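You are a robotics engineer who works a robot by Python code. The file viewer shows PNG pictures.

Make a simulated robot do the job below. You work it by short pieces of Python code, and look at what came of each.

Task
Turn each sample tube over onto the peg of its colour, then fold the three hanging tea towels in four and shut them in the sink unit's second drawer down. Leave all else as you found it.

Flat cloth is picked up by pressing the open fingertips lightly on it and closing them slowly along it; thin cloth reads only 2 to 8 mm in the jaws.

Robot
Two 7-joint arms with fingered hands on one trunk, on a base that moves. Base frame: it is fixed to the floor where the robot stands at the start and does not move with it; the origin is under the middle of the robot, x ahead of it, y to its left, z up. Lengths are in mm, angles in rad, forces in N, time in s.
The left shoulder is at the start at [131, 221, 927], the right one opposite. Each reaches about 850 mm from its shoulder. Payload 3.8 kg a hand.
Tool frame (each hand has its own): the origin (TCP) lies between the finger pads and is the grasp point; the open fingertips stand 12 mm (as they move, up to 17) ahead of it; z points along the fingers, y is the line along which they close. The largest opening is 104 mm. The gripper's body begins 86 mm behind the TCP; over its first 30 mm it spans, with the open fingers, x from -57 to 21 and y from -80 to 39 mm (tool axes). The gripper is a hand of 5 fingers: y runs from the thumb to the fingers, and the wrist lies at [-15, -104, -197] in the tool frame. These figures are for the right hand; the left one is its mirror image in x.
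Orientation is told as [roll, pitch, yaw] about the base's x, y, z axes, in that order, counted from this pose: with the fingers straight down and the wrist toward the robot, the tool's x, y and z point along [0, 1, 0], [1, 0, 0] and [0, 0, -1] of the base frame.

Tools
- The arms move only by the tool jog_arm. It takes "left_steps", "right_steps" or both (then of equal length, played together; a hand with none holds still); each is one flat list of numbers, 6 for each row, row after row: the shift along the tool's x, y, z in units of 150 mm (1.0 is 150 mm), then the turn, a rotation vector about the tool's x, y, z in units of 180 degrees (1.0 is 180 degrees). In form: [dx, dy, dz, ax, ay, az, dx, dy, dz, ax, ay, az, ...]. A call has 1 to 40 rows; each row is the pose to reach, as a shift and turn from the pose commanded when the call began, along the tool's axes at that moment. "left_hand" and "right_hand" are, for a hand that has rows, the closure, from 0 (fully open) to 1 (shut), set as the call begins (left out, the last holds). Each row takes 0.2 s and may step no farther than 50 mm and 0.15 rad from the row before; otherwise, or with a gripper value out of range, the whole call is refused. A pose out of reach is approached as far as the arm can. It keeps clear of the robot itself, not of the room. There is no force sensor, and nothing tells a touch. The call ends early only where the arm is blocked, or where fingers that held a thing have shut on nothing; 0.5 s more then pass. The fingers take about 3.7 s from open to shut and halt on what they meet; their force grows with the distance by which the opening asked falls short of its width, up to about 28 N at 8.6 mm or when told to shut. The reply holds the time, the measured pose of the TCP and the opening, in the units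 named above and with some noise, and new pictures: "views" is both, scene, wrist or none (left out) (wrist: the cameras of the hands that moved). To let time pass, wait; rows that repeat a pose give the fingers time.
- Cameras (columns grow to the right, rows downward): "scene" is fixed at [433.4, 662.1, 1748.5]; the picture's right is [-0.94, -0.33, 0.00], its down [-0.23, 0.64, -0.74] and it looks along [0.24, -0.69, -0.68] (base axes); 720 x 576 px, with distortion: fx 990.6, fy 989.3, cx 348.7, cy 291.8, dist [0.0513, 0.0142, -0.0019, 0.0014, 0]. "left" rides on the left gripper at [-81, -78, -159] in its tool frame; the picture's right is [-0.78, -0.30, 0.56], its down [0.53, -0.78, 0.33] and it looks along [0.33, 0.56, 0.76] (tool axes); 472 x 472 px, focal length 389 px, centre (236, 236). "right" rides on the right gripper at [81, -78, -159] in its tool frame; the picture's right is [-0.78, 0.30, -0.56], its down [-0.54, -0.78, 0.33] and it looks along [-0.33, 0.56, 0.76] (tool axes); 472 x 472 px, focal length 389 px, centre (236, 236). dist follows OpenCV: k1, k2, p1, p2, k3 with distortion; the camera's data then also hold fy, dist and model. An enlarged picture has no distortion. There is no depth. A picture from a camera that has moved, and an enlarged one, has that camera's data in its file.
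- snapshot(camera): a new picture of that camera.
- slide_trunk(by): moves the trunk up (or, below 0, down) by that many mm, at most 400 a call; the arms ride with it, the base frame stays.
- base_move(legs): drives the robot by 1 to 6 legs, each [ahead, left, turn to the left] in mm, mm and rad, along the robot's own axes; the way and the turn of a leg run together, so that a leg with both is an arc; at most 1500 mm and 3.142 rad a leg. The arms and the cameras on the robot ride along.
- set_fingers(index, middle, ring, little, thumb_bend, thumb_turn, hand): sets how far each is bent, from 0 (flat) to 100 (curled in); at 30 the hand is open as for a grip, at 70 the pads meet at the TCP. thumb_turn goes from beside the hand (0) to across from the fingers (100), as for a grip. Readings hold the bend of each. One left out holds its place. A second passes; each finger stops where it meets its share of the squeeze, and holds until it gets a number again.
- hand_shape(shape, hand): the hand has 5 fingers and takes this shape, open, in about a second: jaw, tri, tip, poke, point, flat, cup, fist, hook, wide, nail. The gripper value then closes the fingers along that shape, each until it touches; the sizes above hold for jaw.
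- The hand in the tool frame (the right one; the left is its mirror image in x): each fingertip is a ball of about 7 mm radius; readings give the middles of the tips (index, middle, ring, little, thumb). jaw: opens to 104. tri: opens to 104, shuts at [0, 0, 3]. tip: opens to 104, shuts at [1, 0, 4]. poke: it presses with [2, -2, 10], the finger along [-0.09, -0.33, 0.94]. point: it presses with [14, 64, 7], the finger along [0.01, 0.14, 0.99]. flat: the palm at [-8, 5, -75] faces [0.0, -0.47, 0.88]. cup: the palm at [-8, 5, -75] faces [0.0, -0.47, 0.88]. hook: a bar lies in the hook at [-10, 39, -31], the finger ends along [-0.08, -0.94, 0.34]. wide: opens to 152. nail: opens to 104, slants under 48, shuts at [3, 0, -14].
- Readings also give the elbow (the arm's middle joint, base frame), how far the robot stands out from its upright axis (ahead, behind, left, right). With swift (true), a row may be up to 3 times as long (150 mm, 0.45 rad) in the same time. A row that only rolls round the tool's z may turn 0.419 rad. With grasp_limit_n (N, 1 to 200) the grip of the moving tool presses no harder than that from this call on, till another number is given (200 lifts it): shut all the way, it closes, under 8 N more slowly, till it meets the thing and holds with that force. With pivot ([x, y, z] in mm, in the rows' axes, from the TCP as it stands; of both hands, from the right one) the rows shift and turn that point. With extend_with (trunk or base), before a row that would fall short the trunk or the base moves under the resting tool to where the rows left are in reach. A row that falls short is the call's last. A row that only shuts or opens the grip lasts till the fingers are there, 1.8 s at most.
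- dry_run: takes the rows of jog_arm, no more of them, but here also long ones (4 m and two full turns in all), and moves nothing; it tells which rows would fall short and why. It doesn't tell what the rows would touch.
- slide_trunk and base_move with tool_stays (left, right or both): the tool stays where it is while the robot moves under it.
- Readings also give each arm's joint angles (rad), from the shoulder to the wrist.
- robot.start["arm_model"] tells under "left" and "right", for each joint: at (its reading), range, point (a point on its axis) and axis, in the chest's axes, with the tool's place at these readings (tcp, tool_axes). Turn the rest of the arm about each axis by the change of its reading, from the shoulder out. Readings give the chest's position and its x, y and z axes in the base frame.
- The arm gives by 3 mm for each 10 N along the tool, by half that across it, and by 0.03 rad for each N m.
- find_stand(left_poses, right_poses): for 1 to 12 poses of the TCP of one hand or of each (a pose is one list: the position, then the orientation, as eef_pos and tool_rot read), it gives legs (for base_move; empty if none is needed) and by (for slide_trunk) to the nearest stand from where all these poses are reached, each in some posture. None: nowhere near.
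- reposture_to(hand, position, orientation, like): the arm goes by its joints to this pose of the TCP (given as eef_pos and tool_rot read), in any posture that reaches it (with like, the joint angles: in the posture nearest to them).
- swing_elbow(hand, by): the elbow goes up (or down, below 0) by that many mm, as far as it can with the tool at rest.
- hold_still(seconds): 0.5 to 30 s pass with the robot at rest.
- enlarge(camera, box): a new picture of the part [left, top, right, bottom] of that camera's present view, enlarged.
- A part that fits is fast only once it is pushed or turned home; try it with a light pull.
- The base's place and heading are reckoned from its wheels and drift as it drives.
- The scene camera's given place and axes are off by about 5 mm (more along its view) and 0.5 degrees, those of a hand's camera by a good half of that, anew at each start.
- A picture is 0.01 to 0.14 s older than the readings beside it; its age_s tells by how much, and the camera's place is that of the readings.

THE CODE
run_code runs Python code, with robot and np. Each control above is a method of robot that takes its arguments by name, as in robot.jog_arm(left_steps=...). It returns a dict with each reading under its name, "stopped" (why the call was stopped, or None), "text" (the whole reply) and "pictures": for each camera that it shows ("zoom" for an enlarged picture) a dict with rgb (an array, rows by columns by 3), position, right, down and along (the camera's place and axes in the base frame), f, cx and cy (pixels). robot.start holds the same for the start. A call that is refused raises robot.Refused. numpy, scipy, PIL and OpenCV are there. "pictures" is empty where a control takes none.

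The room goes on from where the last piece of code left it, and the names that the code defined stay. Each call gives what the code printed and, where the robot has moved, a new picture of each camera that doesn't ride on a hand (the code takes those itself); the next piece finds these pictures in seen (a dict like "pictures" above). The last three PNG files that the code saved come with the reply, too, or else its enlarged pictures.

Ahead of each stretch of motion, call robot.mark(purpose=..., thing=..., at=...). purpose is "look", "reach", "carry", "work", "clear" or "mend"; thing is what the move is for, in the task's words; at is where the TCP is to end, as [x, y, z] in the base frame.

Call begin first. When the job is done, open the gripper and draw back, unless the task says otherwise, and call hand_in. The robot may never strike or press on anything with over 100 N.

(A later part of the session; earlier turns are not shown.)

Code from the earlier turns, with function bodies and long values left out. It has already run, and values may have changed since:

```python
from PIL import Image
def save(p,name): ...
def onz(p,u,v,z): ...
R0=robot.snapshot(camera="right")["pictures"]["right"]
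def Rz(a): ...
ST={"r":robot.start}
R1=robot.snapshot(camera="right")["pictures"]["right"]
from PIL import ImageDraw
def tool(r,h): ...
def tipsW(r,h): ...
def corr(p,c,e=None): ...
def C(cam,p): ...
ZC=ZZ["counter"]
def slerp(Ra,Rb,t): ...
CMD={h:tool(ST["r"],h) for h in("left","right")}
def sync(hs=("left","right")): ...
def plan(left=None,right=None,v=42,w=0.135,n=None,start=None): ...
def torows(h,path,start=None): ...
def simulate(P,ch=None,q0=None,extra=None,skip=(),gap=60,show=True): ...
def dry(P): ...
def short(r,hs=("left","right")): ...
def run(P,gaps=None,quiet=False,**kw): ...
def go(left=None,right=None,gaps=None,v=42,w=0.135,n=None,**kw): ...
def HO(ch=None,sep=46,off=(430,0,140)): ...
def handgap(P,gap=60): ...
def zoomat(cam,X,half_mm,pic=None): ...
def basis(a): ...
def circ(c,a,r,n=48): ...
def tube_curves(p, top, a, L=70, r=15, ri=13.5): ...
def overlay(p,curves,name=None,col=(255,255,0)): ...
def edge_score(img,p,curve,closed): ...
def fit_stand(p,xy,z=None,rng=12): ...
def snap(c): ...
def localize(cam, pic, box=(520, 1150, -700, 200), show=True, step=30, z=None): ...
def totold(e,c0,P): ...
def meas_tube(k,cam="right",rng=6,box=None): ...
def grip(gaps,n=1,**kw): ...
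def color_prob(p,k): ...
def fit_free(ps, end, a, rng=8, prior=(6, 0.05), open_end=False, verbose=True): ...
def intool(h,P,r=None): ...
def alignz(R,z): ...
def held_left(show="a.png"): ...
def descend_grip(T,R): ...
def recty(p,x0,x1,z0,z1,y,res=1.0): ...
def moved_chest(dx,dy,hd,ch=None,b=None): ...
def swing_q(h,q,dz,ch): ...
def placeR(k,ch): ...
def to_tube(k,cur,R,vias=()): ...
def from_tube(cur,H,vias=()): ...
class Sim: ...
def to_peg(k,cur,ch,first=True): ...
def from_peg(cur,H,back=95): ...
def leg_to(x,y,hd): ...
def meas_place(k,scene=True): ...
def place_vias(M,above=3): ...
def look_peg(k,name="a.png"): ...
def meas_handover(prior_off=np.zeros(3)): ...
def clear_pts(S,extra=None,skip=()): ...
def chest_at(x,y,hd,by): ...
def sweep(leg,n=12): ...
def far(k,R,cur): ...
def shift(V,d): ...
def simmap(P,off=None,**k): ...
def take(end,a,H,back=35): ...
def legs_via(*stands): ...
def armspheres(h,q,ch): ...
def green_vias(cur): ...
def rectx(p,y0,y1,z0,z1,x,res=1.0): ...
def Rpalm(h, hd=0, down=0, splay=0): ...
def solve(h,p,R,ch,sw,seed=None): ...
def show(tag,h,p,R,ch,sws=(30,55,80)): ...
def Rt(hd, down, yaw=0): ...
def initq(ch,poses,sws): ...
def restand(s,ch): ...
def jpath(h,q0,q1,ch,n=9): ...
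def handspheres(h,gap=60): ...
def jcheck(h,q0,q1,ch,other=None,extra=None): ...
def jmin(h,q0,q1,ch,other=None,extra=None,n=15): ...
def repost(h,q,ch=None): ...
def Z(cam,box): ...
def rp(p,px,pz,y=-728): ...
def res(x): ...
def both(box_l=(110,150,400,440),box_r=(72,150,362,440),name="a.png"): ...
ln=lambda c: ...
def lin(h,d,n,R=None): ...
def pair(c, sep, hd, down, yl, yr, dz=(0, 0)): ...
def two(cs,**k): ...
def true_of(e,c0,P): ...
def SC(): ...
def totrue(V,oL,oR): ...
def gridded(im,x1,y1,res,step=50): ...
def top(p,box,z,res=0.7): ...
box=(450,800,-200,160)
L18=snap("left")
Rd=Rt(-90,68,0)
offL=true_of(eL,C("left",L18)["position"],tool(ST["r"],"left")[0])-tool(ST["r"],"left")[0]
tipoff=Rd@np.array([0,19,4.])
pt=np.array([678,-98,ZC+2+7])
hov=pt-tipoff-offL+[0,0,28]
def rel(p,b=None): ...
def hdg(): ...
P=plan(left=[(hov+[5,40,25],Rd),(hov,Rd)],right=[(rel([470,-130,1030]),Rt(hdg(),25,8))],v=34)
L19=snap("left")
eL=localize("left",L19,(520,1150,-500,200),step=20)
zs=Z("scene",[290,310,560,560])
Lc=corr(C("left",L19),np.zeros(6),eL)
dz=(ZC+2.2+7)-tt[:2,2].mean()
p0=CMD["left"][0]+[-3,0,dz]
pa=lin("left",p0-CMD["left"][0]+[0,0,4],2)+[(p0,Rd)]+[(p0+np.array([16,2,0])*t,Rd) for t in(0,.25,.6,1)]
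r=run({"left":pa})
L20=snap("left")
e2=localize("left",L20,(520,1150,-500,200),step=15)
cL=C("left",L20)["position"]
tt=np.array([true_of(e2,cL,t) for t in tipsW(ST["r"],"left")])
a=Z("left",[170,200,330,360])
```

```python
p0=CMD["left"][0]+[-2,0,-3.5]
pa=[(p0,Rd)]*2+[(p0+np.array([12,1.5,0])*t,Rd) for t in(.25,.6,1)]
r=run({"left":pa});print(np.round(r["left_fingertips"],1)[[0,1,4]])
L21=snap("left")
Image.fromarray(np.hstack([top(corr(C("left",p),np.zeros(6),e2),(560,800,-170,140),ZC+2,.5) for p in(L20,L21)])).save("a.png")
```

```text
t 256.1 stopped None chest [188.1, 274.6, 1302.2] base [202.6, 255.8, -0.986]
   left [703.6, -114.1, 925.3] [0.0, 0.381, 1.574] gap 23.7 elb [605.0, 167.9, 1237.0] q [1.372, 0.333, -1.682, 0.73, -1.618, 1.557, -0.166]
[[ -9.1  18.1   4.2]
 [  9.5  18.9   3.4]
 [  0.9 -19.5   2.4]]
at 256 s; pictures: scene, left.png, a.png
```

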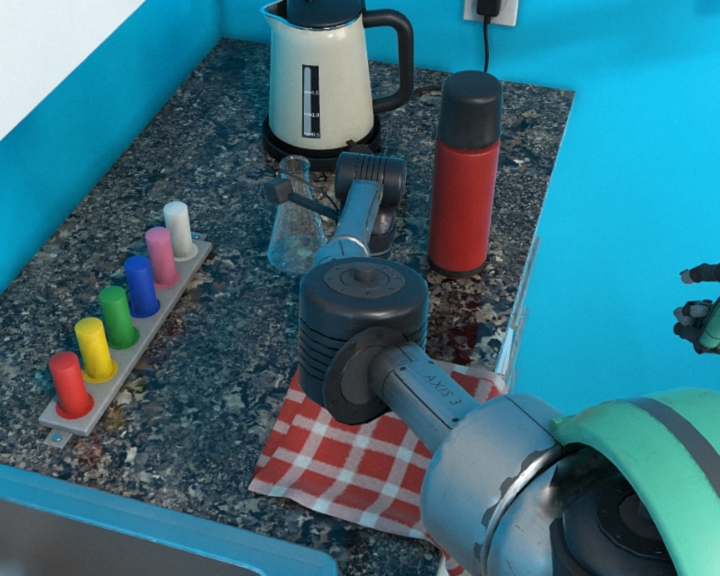

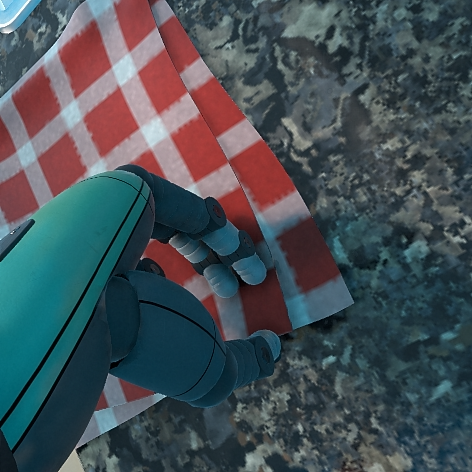

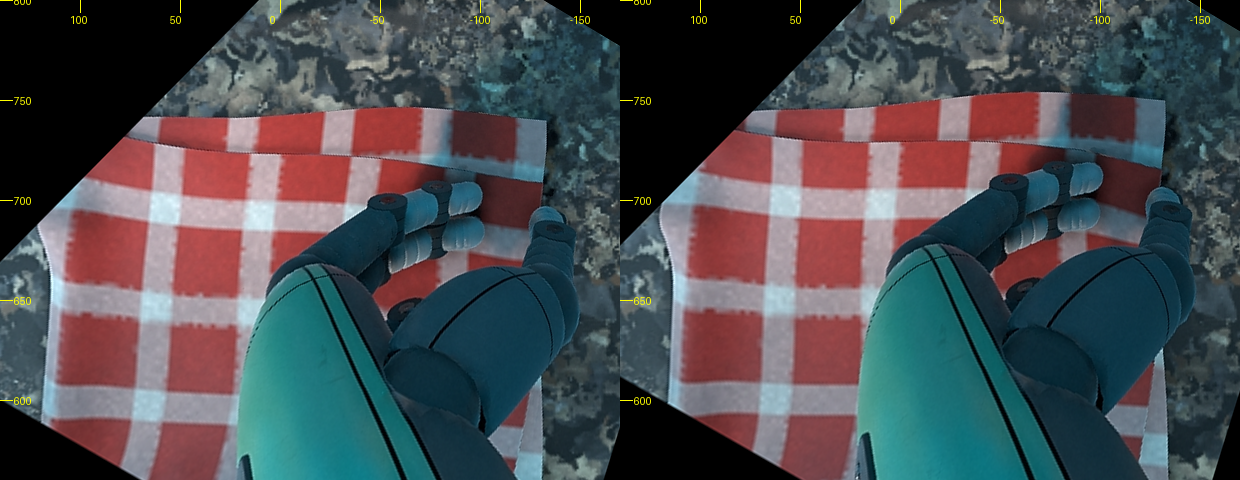

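```python
offR=np.array([0.5,0,-7.5]);Rd2=Rt(-90,70,0)
pin=np.array([553,-128,ZC+7]);hovR=pin-Rd2@np.array([0,19,4.])-offR+[0,0,30]
P=plan(right=[(hovR+[-50,-10,45],slerp(CMD["right"][1],Rd2,.8)),(hovR,Rd2)],v=34);simulate(P,gap=24);o=dry(P)
print(handgap({"left":[CMD["left"]]*len(P["right"]),"right":P["right"]},24))
robot.mark(purpose="reach",thing="red tea towel",at=[float(x) for x in hovR-[0,0,30]])
r=run(P)
R22=snap("right");eR=localize("right",R22,(520,900,-500,200),step=15)
Rc=corr(C("right",R22),np.zeros(6),eR);cR=C("right",R22)["position"]
tt=np.array([true_of(eR,cR,t) for t in tipsW(ST["r"],"right")]);print(tt[[0,1,4]]-[0,0,ZC+7])
zr=corr(Z("right",[60,180,330,450]),np.zeros(6),eR)
Image.fromarray(top(zr,(490,630,-180,-60),ZC+1,.2)).save("a.png")
```

```text
right 10 rows; hand (37, 'counter15', 9) arm (59, 'thermos13', 9) err 54.6 jm 0.03 q [ 1.38 -0.37 -1.43  0.06  1.6  -1.53 -2.13] elbow [ 278.  -21. 1252.]
DRY: right hand would fall short: row 10 (row 10: joint 2 at its end (1 is at the shoulder); short by 4.0 mm and 0.0 rad; the last pose is in reach with the trunk moved by -50.0 mm; with extend_with the robot looks for a place from which the rows are in reach)
(35, 9)
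t 259.5 stopped None chest [188.1, 274.4, 1302.3] base [202.6, 255.8, -0.986]
   right [549.2, -142.9, 966.7] [-0.004, 0.352, 1.574] gap 24.6 elb [281.9, -14.0, 1249.0] q [1.372, -0.398, -1.452, 0.162, 1.604, -1.527, -2.026]
right n 26 pose error [ 0.33 -0.71 -5.89  9.32  4.08  3.75] med res 0.29
[[ 541.   -125.33   32.92]
 [ 557.69 -124.59   32.81]
 [ 548.7  -160.9    47.33]]
at 260 s; pictures: scene, right.png, a.png
```

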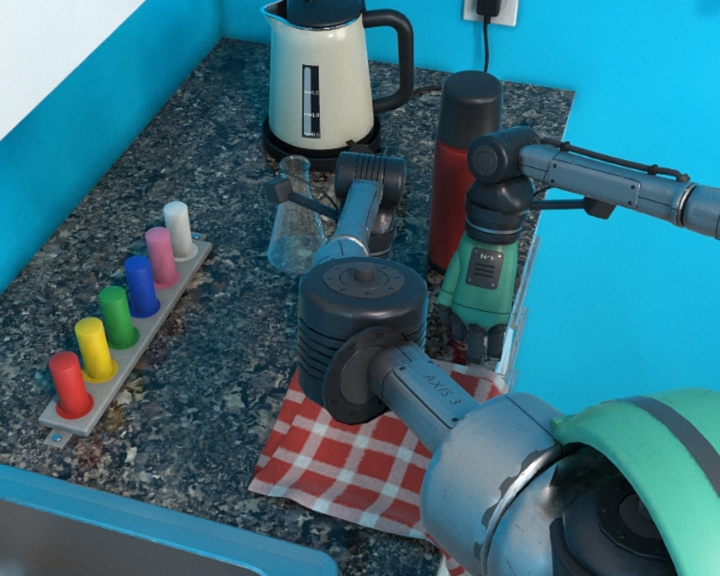

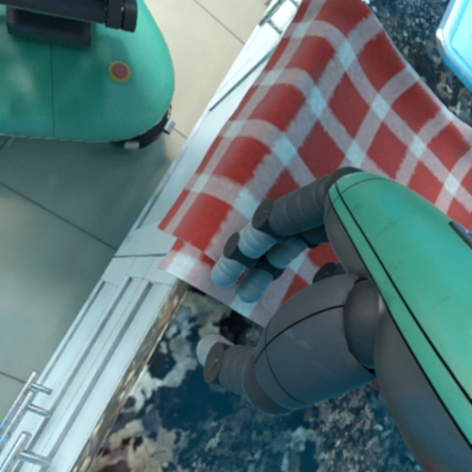

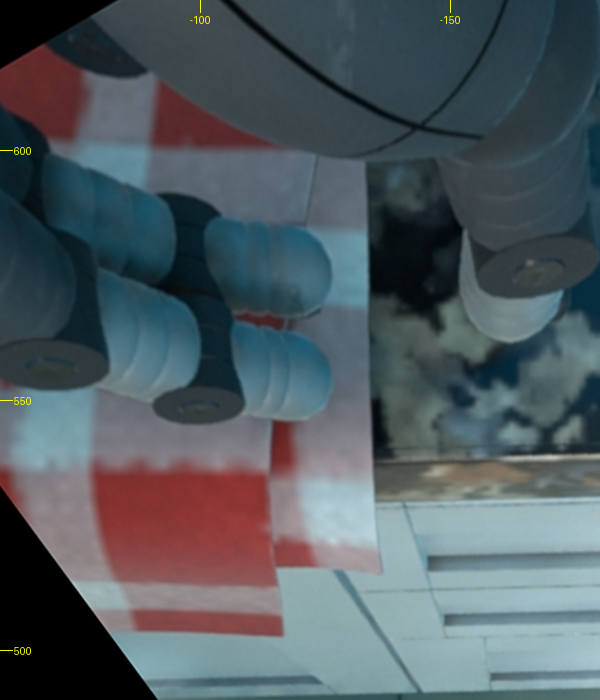

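```python
offR=true_of(eR,cR,tool(ST["r"],"right")[0])-tool(ST["r"],"right")[0];Rd2=Rt(-90,56,0)
pR=np.array([553,-126.5,ZC+7-1.5])-Rd2@np.array([0,19.3,4.])-offR
P=plan(right=[(pR+[0,0,16],Rd2),(pR,Rd2)],v=12);simulate(P,gap=24);o=dry(P)
if "every row" in o["text"]:
    robot.mark(purpose="work",thing="red tea towel",at=[float(x) for x in pR])
    r=run(P);print(np.round(r["right_fingertips"],1)[[0,1,4]])
    p0=CMD["left"][0];pa=[(p0+np.array([12,1.5,0.5])*t,Rd) for t in(.15,.4,.7,1)]
    r=run({"left":pa});print(np.round(r["left_fingertips"],1)[[0,1,4]])
    L23=snap("left");R23=snap("right")
    Image.fromarray(np.hstack([top(corr(C("left",p),np.zeros(6),e2),(560,800,-170,140),ZC+2,.5) for p in(L21,L23)])).save("a.png")
```

```text
right 5 rows; hand (4, 'counter15', 4) arm (79, 'thermos13', 0) err 16.0 jm 0.03 q [ 1.32 -0.24 -1.6   0.6   1.45 -1.38 -1.71] elbow [ 254.  -48. 1227.]
DRY: every row is in reach
t 261.1 stopped None chest [188.4, 274.7, 1302.4] base [202.6, 255.8, -0.986]
   right [550.2, -141.0, 937.9] [-0.002, 0.599, 1.574] gap 24.6 elb [247.8, -57.0, 1226.0] q [1.318, -0.206, -1.588, 0.668, 1.419, -1.391, -1.677]
[[  7.6  18.9   4.2]
 [ -9.1  19.5   4.1]
 [  0.2 -19.5   2.6]]
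t 262.4 stopped None chest [188.2, 274.6, 1302.4] base [202.6, 255.8, -0.986]
   left [715.7, -112.8, 925.9] [0.0, 0.381, 1.576] gap 24.0 elb [602.0, 165.0, 1236.0] q [1.372, 0.318, -1.681, 0.665, -1.618, 1.555, -0.213]
[[ -9.1  19.4   3.7]
 [  9.7  19.    2.9]
 [  0.9 -19.5   2.4]]
at 263 s; pictures: scene, left.png, right.png, a.png
```

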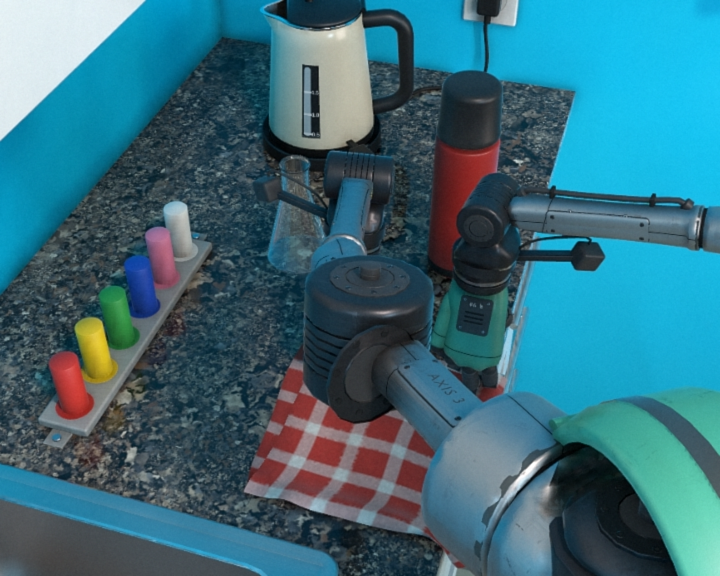

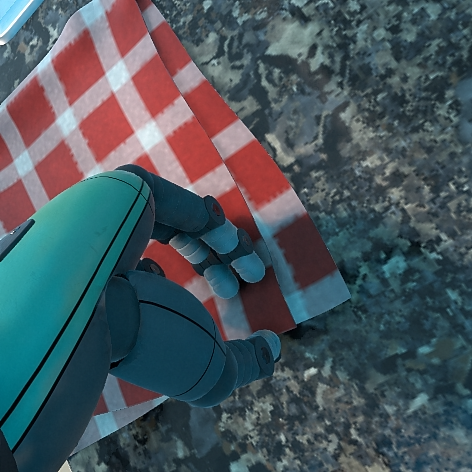

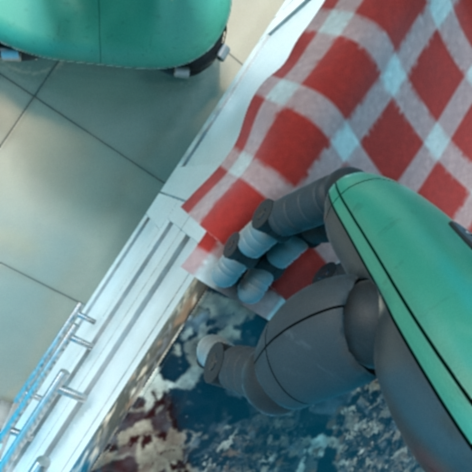

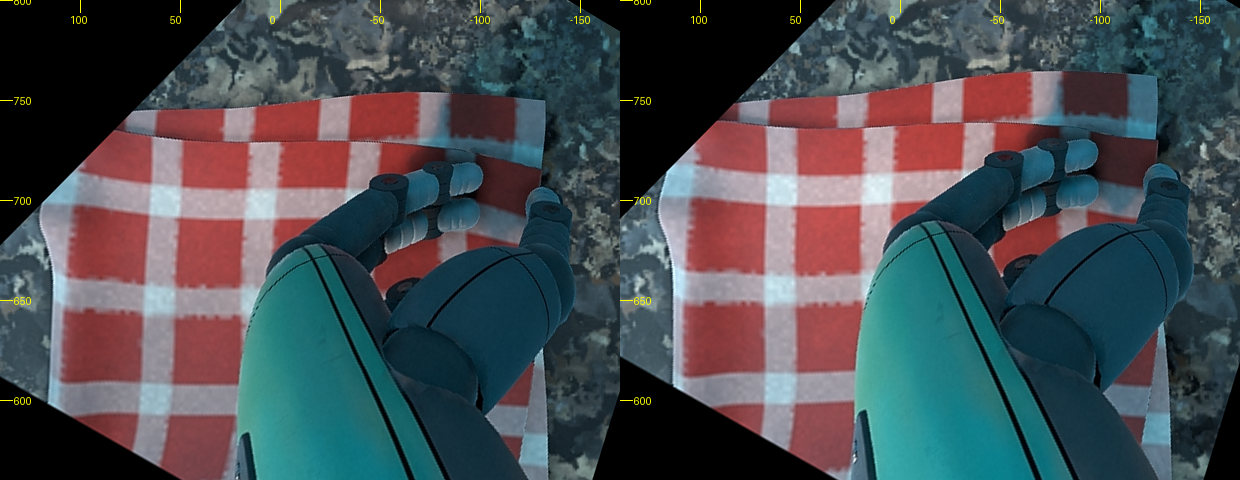

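```python
p0=CMD["left"][0];pr=CMD["right"][0]+[0,0,-3.5]
P={"right":[(pr,Rd2)]*7,"left":[(p0,Rd)]*3+[(p0+np.array([10,1,0])*t,Rd) for t in(.15,.4,.7,1)]}
r=run(P);print(np.round(r["left_fingertips"],1)[[0,1,4]],np.round(r["right_fingertips"],1)[[0,1,4]])
L24=snap("left");R24=snap("right")
Image.fromarray(np.hstack([top(corr(C("left",p),np.zeros(6),e2),(560,800,-170,140),ZC+2,.5) for p in(L23,L24)])).save("a.png")
```

```text
t 264.4 stopped None chest [187.8, 274.9, 1302.4] base [202.6, 255.8, -0.986]
   right [550.5, -140.5, 936.6] [-0.005, 0.595, 1.571] gap 24.0 elb [248.0, -55.9, 1225.1] q [1.314, -0.208, -1.585, 0.661, 1.419, -1.386, -1.682]
   left [724.6, -111.1, 926.4] [0.0, 0.381, 1.574] gap 24.0 elb [599.0, 162.1, 1235.8] q [1.37, 0.307, -1.681, 0.614, -1.616, 1.553, -0.253]
[[ -9.1  19.4   3.7]
 [  9.7  19.    2.9]
 [  0.9 -19.5   2.4]] [[  8.6  18.8   4.3]
 [ -9.1  19.5   4.1]
 [  0.2 -19.5   2.6]]
at 264 s; pictures: scene, left.png, right.png, a.png
```

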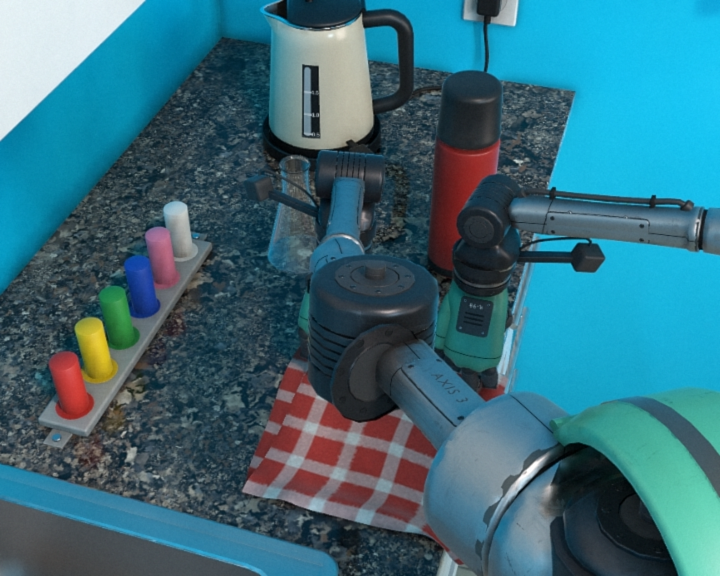

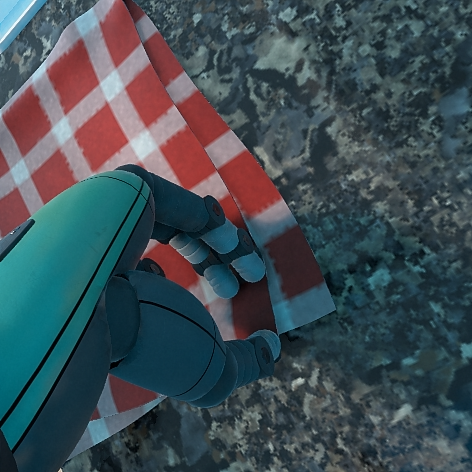

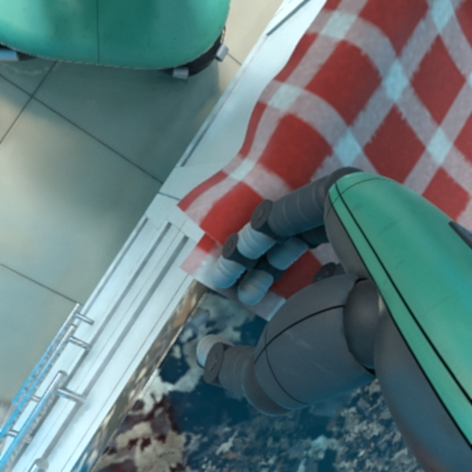

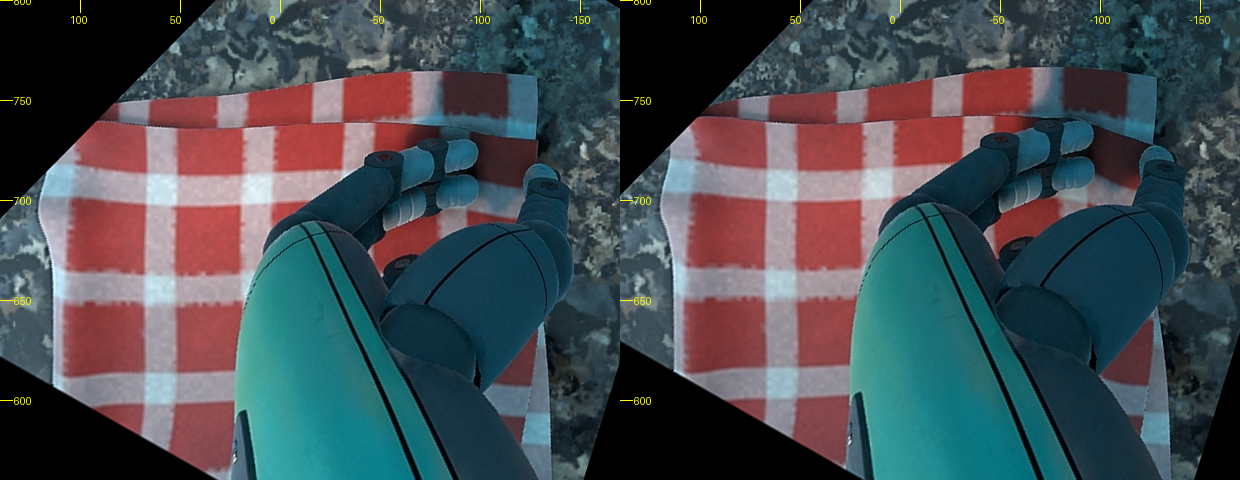

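```python
a=Z("right",[160,180,320,340]);b=Z("left",[190,200,350,360]);Image.fromarray(np.hstack([a["rgb"],b["rgb"]])).save("a.png")
e3=localize("right",R24,(520,900,-500,200),step=15);cR=C("right",R24)["position"]
print(np.array([true_of(e3,cR,t) for t in tipsW(ST["r"],"right")])[[0,1]]-[0,0,ZC+7])
zr=corr(Z("right",[100,100,380,380]),np.zeros(6),e3)
Image.fromarray(top(zr,(490,640,-160,-20),ZC+1,.25)).save("b.png")
```

```text
right n 16 pose error [-1.57  1.71 -7.18 -0.46  0.49  3.88] med res 0.41
[[ 540.31 -125.45   -2.17]
 [ 558.   -124.64   -2.33]]
at 264 s; pictures: a.png, b.png
```

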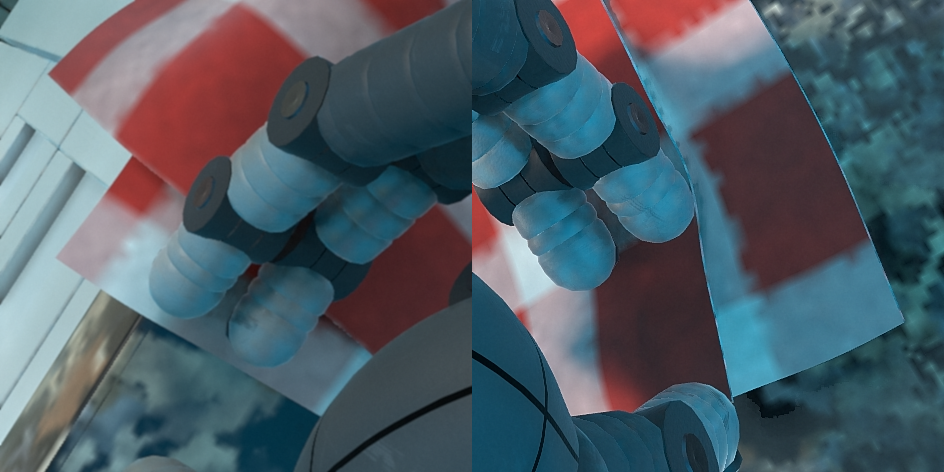

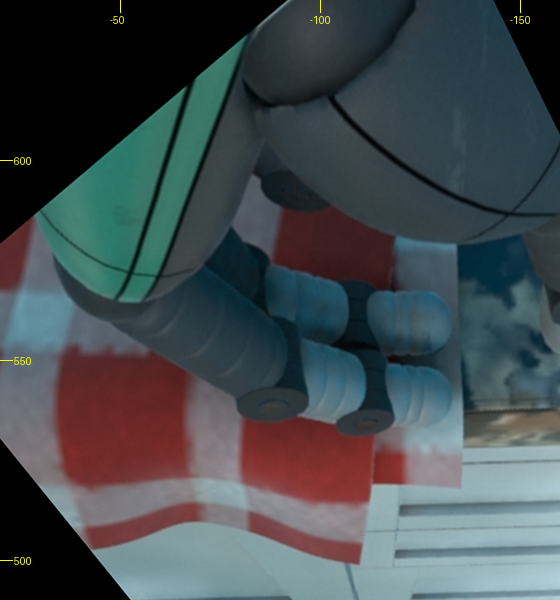

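```python
p0=CMD["left"][0];pr=CMD["right"][0]
dl=np.array([-16,-4,-0.7]);dr=np.array([0,-6,0.5]);up=np.array([0,0,7.])
Lp=[p0+up,p0+up+dl*.5,p0+up+dl,p0+dl,p0+dl]+[p0+dl+np.array([14,1.5,0])*t for t in(.15,.4,.7,1)]
Rp=[pr+up,pr+up+dr*.5,pr+up+dr,pr+dr,pr+dr]+[pr+dr]*4
P={"left":[(p,Rd) for p in Lp],"right":[(p,Rd2) for p in Rp]};o=dry(P)
r=run(P)
L25=snap("left");R25=snap("right")
Image.fromarray(np.hstack([top(corr(C("left",p),np.zeros(6),e2),(560,800,-170,140),ZC+2,.5) for p in(L24,L25)])).save("a.png")
```

```text
DRY: every row is in reach
t 266.8 stopped None chest [188.1, 274.7, 1302.4] base [202.6, 255.8, -0.986]
   left [723.6, -114.4, 925.5] [0.002, 0.382, 1.574] gap 23.4 elb [594.9, 158.1, 1234.9] q [1.368, 0.286, -1.679, 0.585, -1.616, 1.553, -0.262]
   right [550.9, -146.0, 936.5] [-0.005, 0.595, 1.571] gap 24.3 elb [249.9, -54.0, 1224.8] q [1.312, -0.218, -1.576, 0.628, 1.415, -1.388, -1.705]
at 267 s; pictures: scene, left.png, right.png, a.png
```

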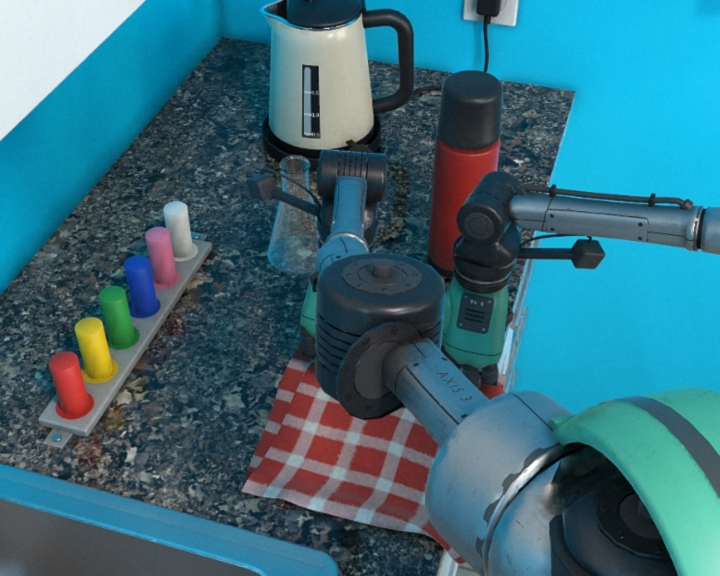

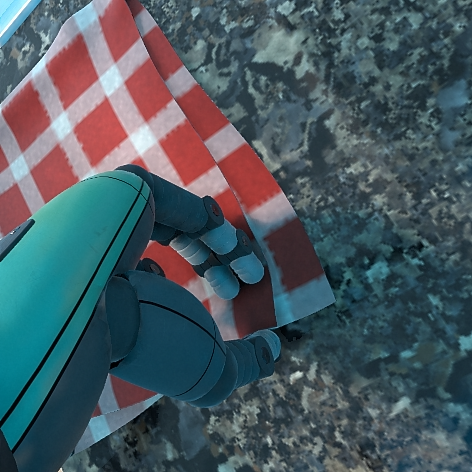

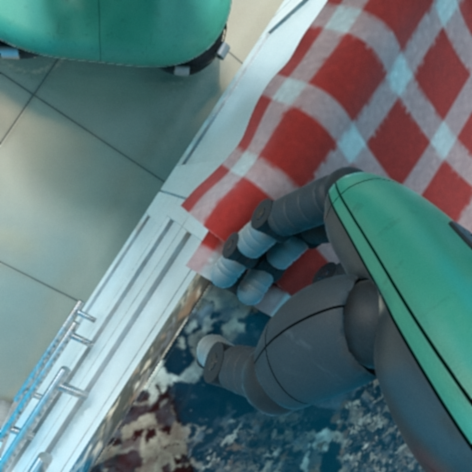

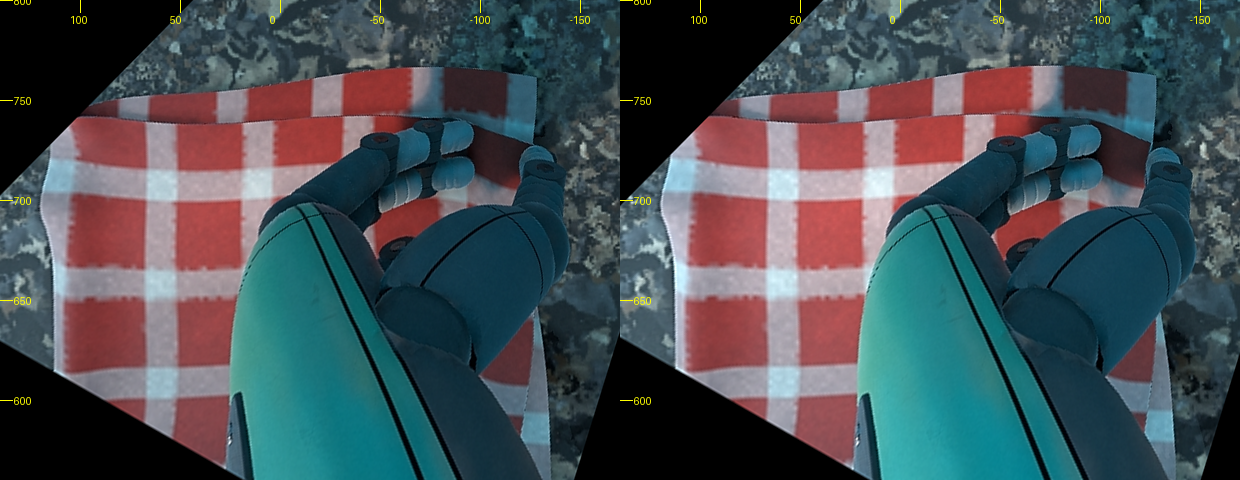

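```python
p0=CMD["left"][0];pr=CMD["right"][0];up=np.array([0,0,9.])
q1=pr+[28,30,2.0]
Rp=[pr+up,(pr+q1)/2+up,q1+up,q1+[0,0,2],q1,q1]+[q1+np.array([-23,-2,0])*t for t in(.12,.35,.62,.88,1)]
Lpath=plan(left=[(p0+[0,5,25],Rd),(np.array([660,60,1040.]),Rt(-75,50,0))],n=len(Rp))["left"]
P={"left":Lpath,"right":[(p,Rd2) for p in Rp]+[(Rp[-1],Rd2)]*(len(Lpath)-len(Rp))};simulate(P,gap=24);o=dry(P);print(handgap(P,24))
if "every row" in o["text"]:
    robot.mark(purpose="work",thing="red tea towel",at=[float(x) for x in Rp[-1]])
    r=run(P)
    L26=snap("left");R26=snap("right");eL=localize("left",L26,(520,1000,-400,200),step=20)
    zs=Z("scene",[230,310,560,576])
    Image.fromarray(np.hstack([top(zs,box,ZC+2),top(corr(C("left",L26),np.zeros(6),eL),box,ZC+2),top(corr(C("right",R26),np.zeros(6),e3),box,ZC+2)])).save("a.png")
```

```text
left 11 rows; hand (6, 'counter15', 0) arm (91, 'wallcab6', 8) err 0.0 jm 0.4 q [ 1.5   1.3  -1.6   2.12 -1.68  1.43  0.5 ] elbow [ 681.  426. 1291.]
right 11 rows; hand (3, 'counter15', 4) arm (65, 'thermos13', 10) err 460.3 jm 0.03 q [ 1.44 -0.37 -1.5   0.06  1.67 -1.38 -2.97] elbow [ 279.  -23. 1266.]
DRY: every row is in reach
(17, 2)
t 269.6 stopped None chest [188.9, 274.5, 1302.6] base [202.6, 255.8, -0.986]
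   left [660.3, 60.1, 1039.8] [0.002, 0.702, 1.829] gap 23.0 elb [681.9, 426.0, 1291.0] q [1.501, 1.306, -1.609, 2.121, -1.682, 1.428, 0.497]
   right [555.6, -118.3, 937.3] [-0.002, 0.599, 1.573] gap 24.6 elb [249.0, -53.9, 1222.0] q [1.299, -0.215, -1.566, 0.719, 1.379, -1.401, -1.616]
left n 30 pose error [-3.76  3.16  1.21 -1.21 -1.51 22.39] med res 0.29
at 270 s; pictures: scene, left.png, right.png, a.png
```

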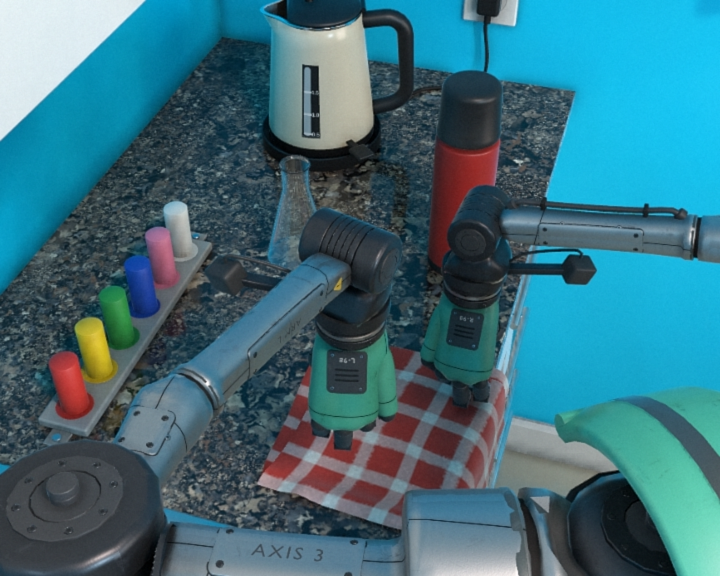

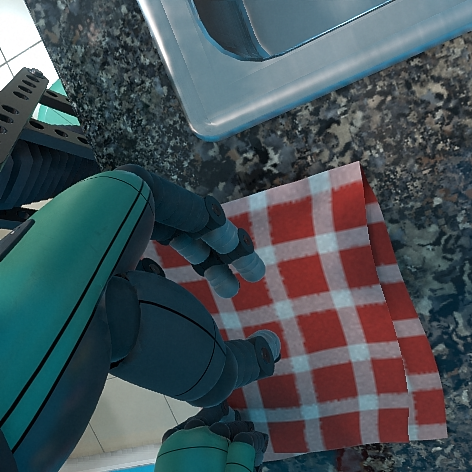

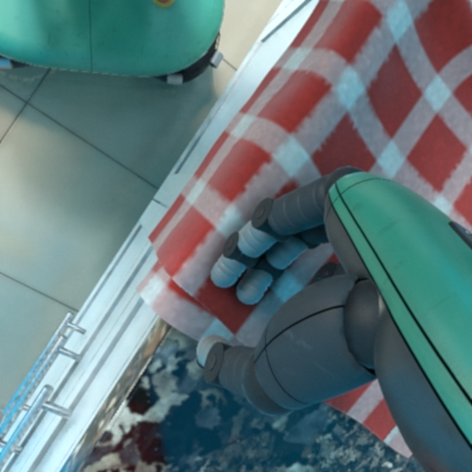

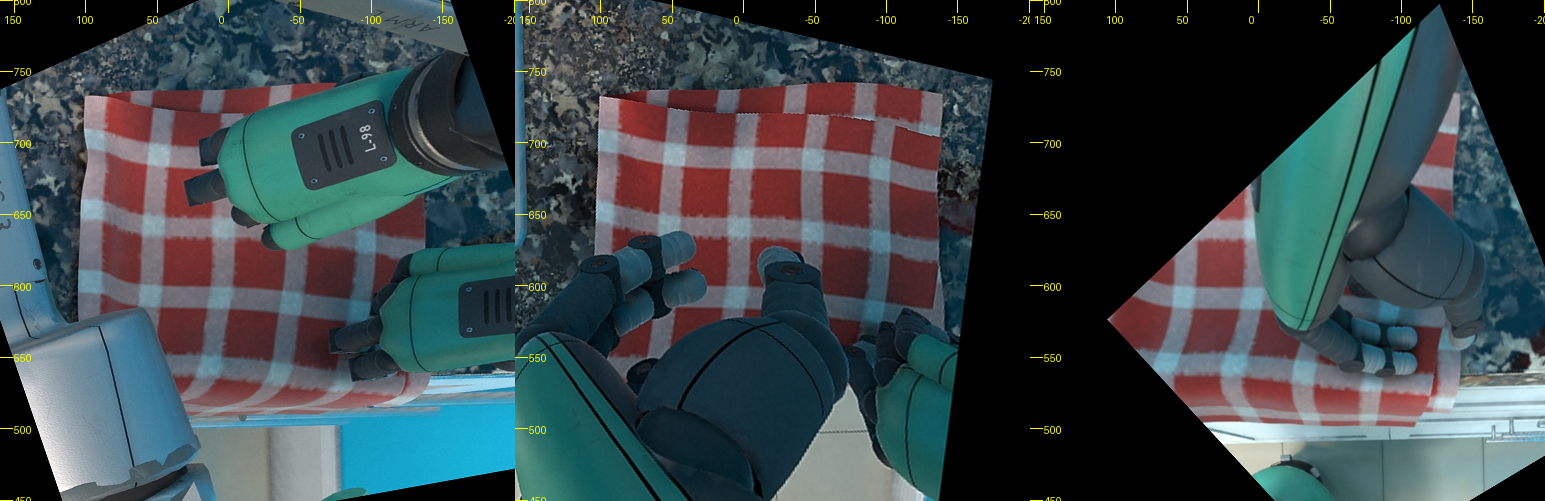

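```python
print(short(ST['r']))
p=snap('scene')
```

```text
t 269.6 stopped None chest [188.9, 274.5, 1302.6] base [202.6, 255.8, -0.986]
   left [660.3, 60.1, 1039.8] [0.002, 0.702, 1.829] gap 23.0 elb [681.9, 426.0, 1291.0] q [1.501, 1.306, -1.609, 2.121, -1.682, 1.428, 0.497]
   right [555.6, -118.3, 937.3] [-0.002, 0.599, 1.573] gap 24.6 elb [249.0, -53.9, 1222.0] q [1.299, -0.215, -1.566, 0.719, 1.379, -1.401, -1.616]
None
at 271 s; pictures: scene.png
```

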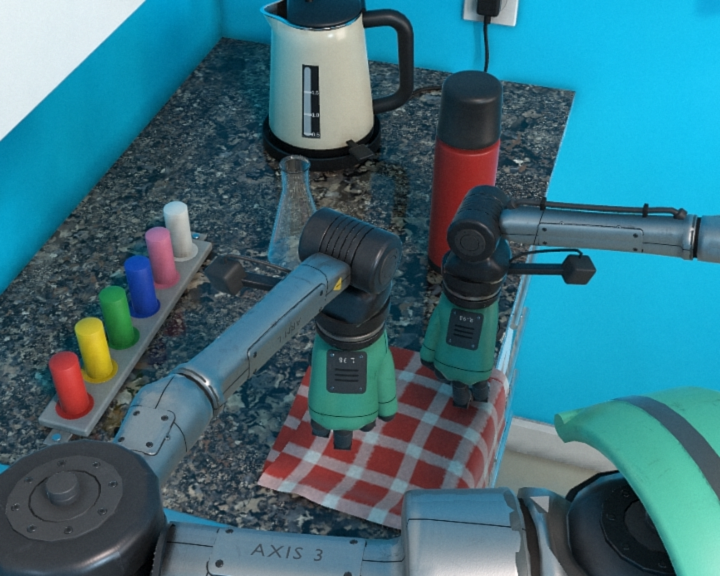

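```python
names=[k for k,v in globals().items() if isinstance(v,dict) and 'rgb' in v and (k[0] in 'LRS') and not k.endswith('c')]
print(names)
W=236;cols=8;rows=(len(names)+cols-1)//cols
sheet=Image.new('RGB',(cols*W,rows*W))
for i,n in enumerate(names):
    im=Image.fromarray(np.asarray(globals()[n]['rgb']).astype(np.uint8)).resize((W,W));ImageDraw.Draw(im).text((3,3),n,fill=(255,255,0));sheet.paste(im,((i%cols)*W,(i//cols)*W))
sheet.save('a.png')
```

```text
['S0', 'L0', 'R0', 'L1', 'R1', 'S1', 'R2', 'L2', 'L3', 'R3', 'R4', 'L4', 'L5', 'R5', 'L6', 'R6', 'R7', 'L7', 'Sx', 'R8', 'R9', 'R10', 'R11', 'L12', 'R12', 'R13', 'L13', 'L14', 'R14', 'L15', 'R15', 'L16', 'R16', 'S16', 'L17', 'R17', 'L18', 'R18', 'L19', 'L20', 'L21', 'R22', 'L23', 'R23', 'L24', 'R24', 'L25', 'R25', 'L26', 'R26']
at 271 s; pictures: a.png
```

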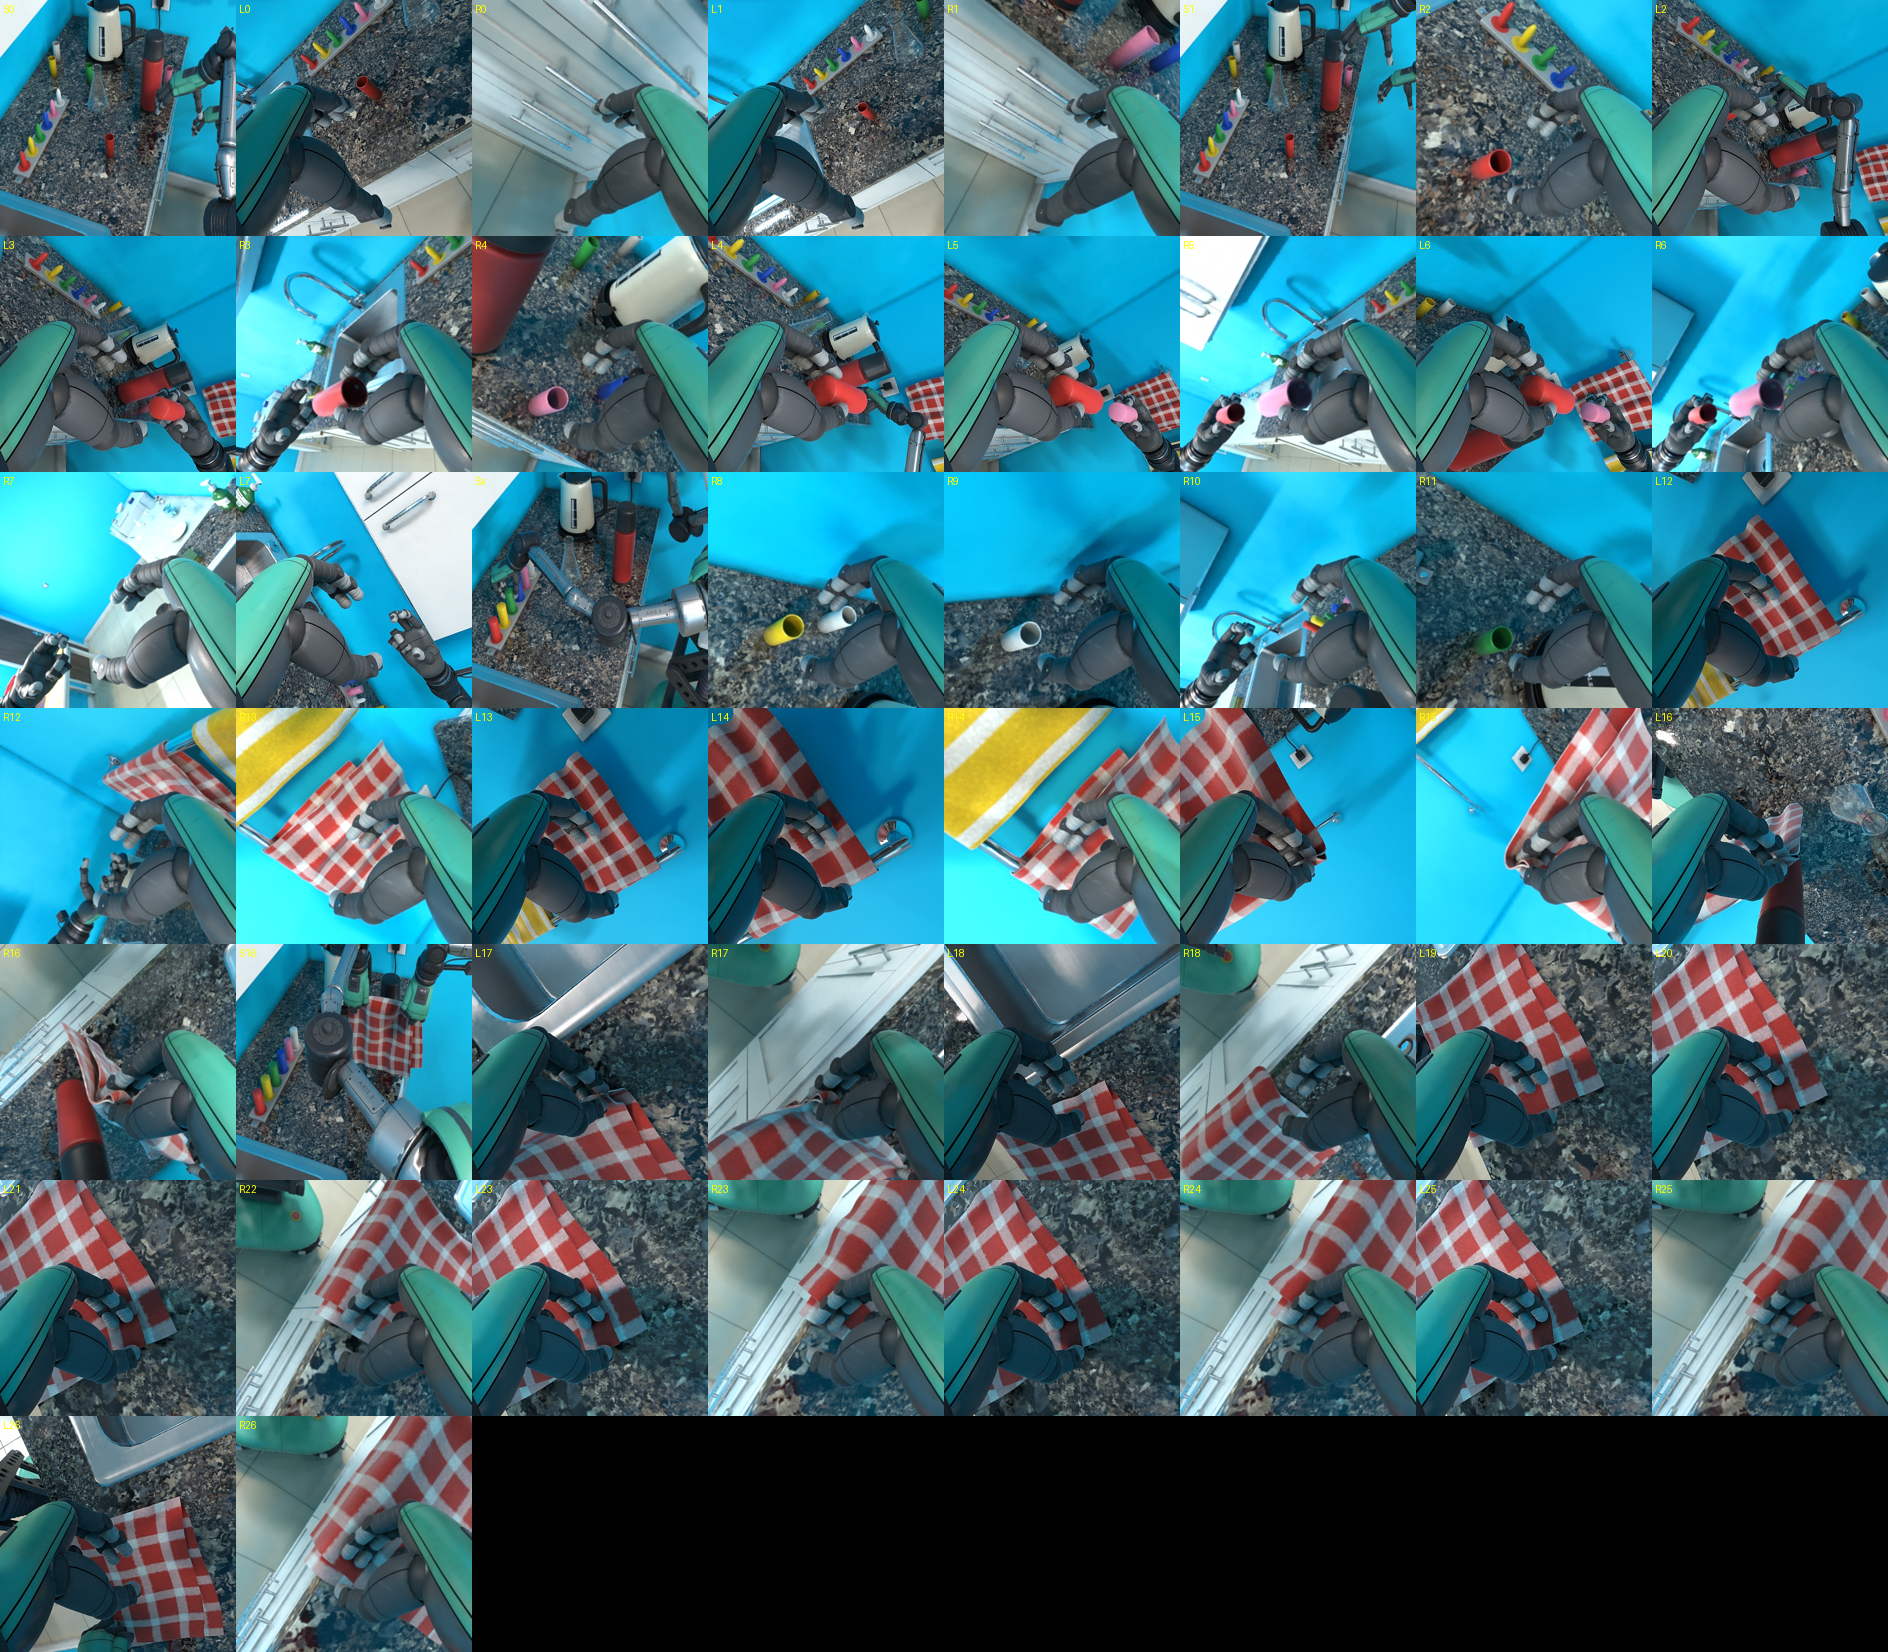

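```python
def sheet(names,cols=3,s=1.4,name='a.png'):
    W=int(472*s);rows=(len(names)+cols-1)//cols
    sh=Image.new('RGB',(cols*W,rows*W))
    for i,n in enumerate(names):
        pp=globals()[n] if isinstance(n,str) else n
        im=Image.fromarray(np.asarray(pp['rgb']).astype(np.uint8)).resize((W,W),Image.BICUBIC)
        if isinstance(n,str): ImageDraw.Draw(im).text((3,3),n,fill=(255,255,0))
        sh.paste(im,((i%cols)*W,(i//cols)*W))
    sh.save(name)
sheet(['R0','R1','R16','R17','R3','R7'])
im=np.hstack([rectx(C('right',R0),-800,100,100,950,570,1.2),rectx(C('right',R1),-800,100,100,950,570,1.2)])
Image.fromarray(im).save('b.png')
```

```text
at 271 s; pictures: a.png, b.png
```

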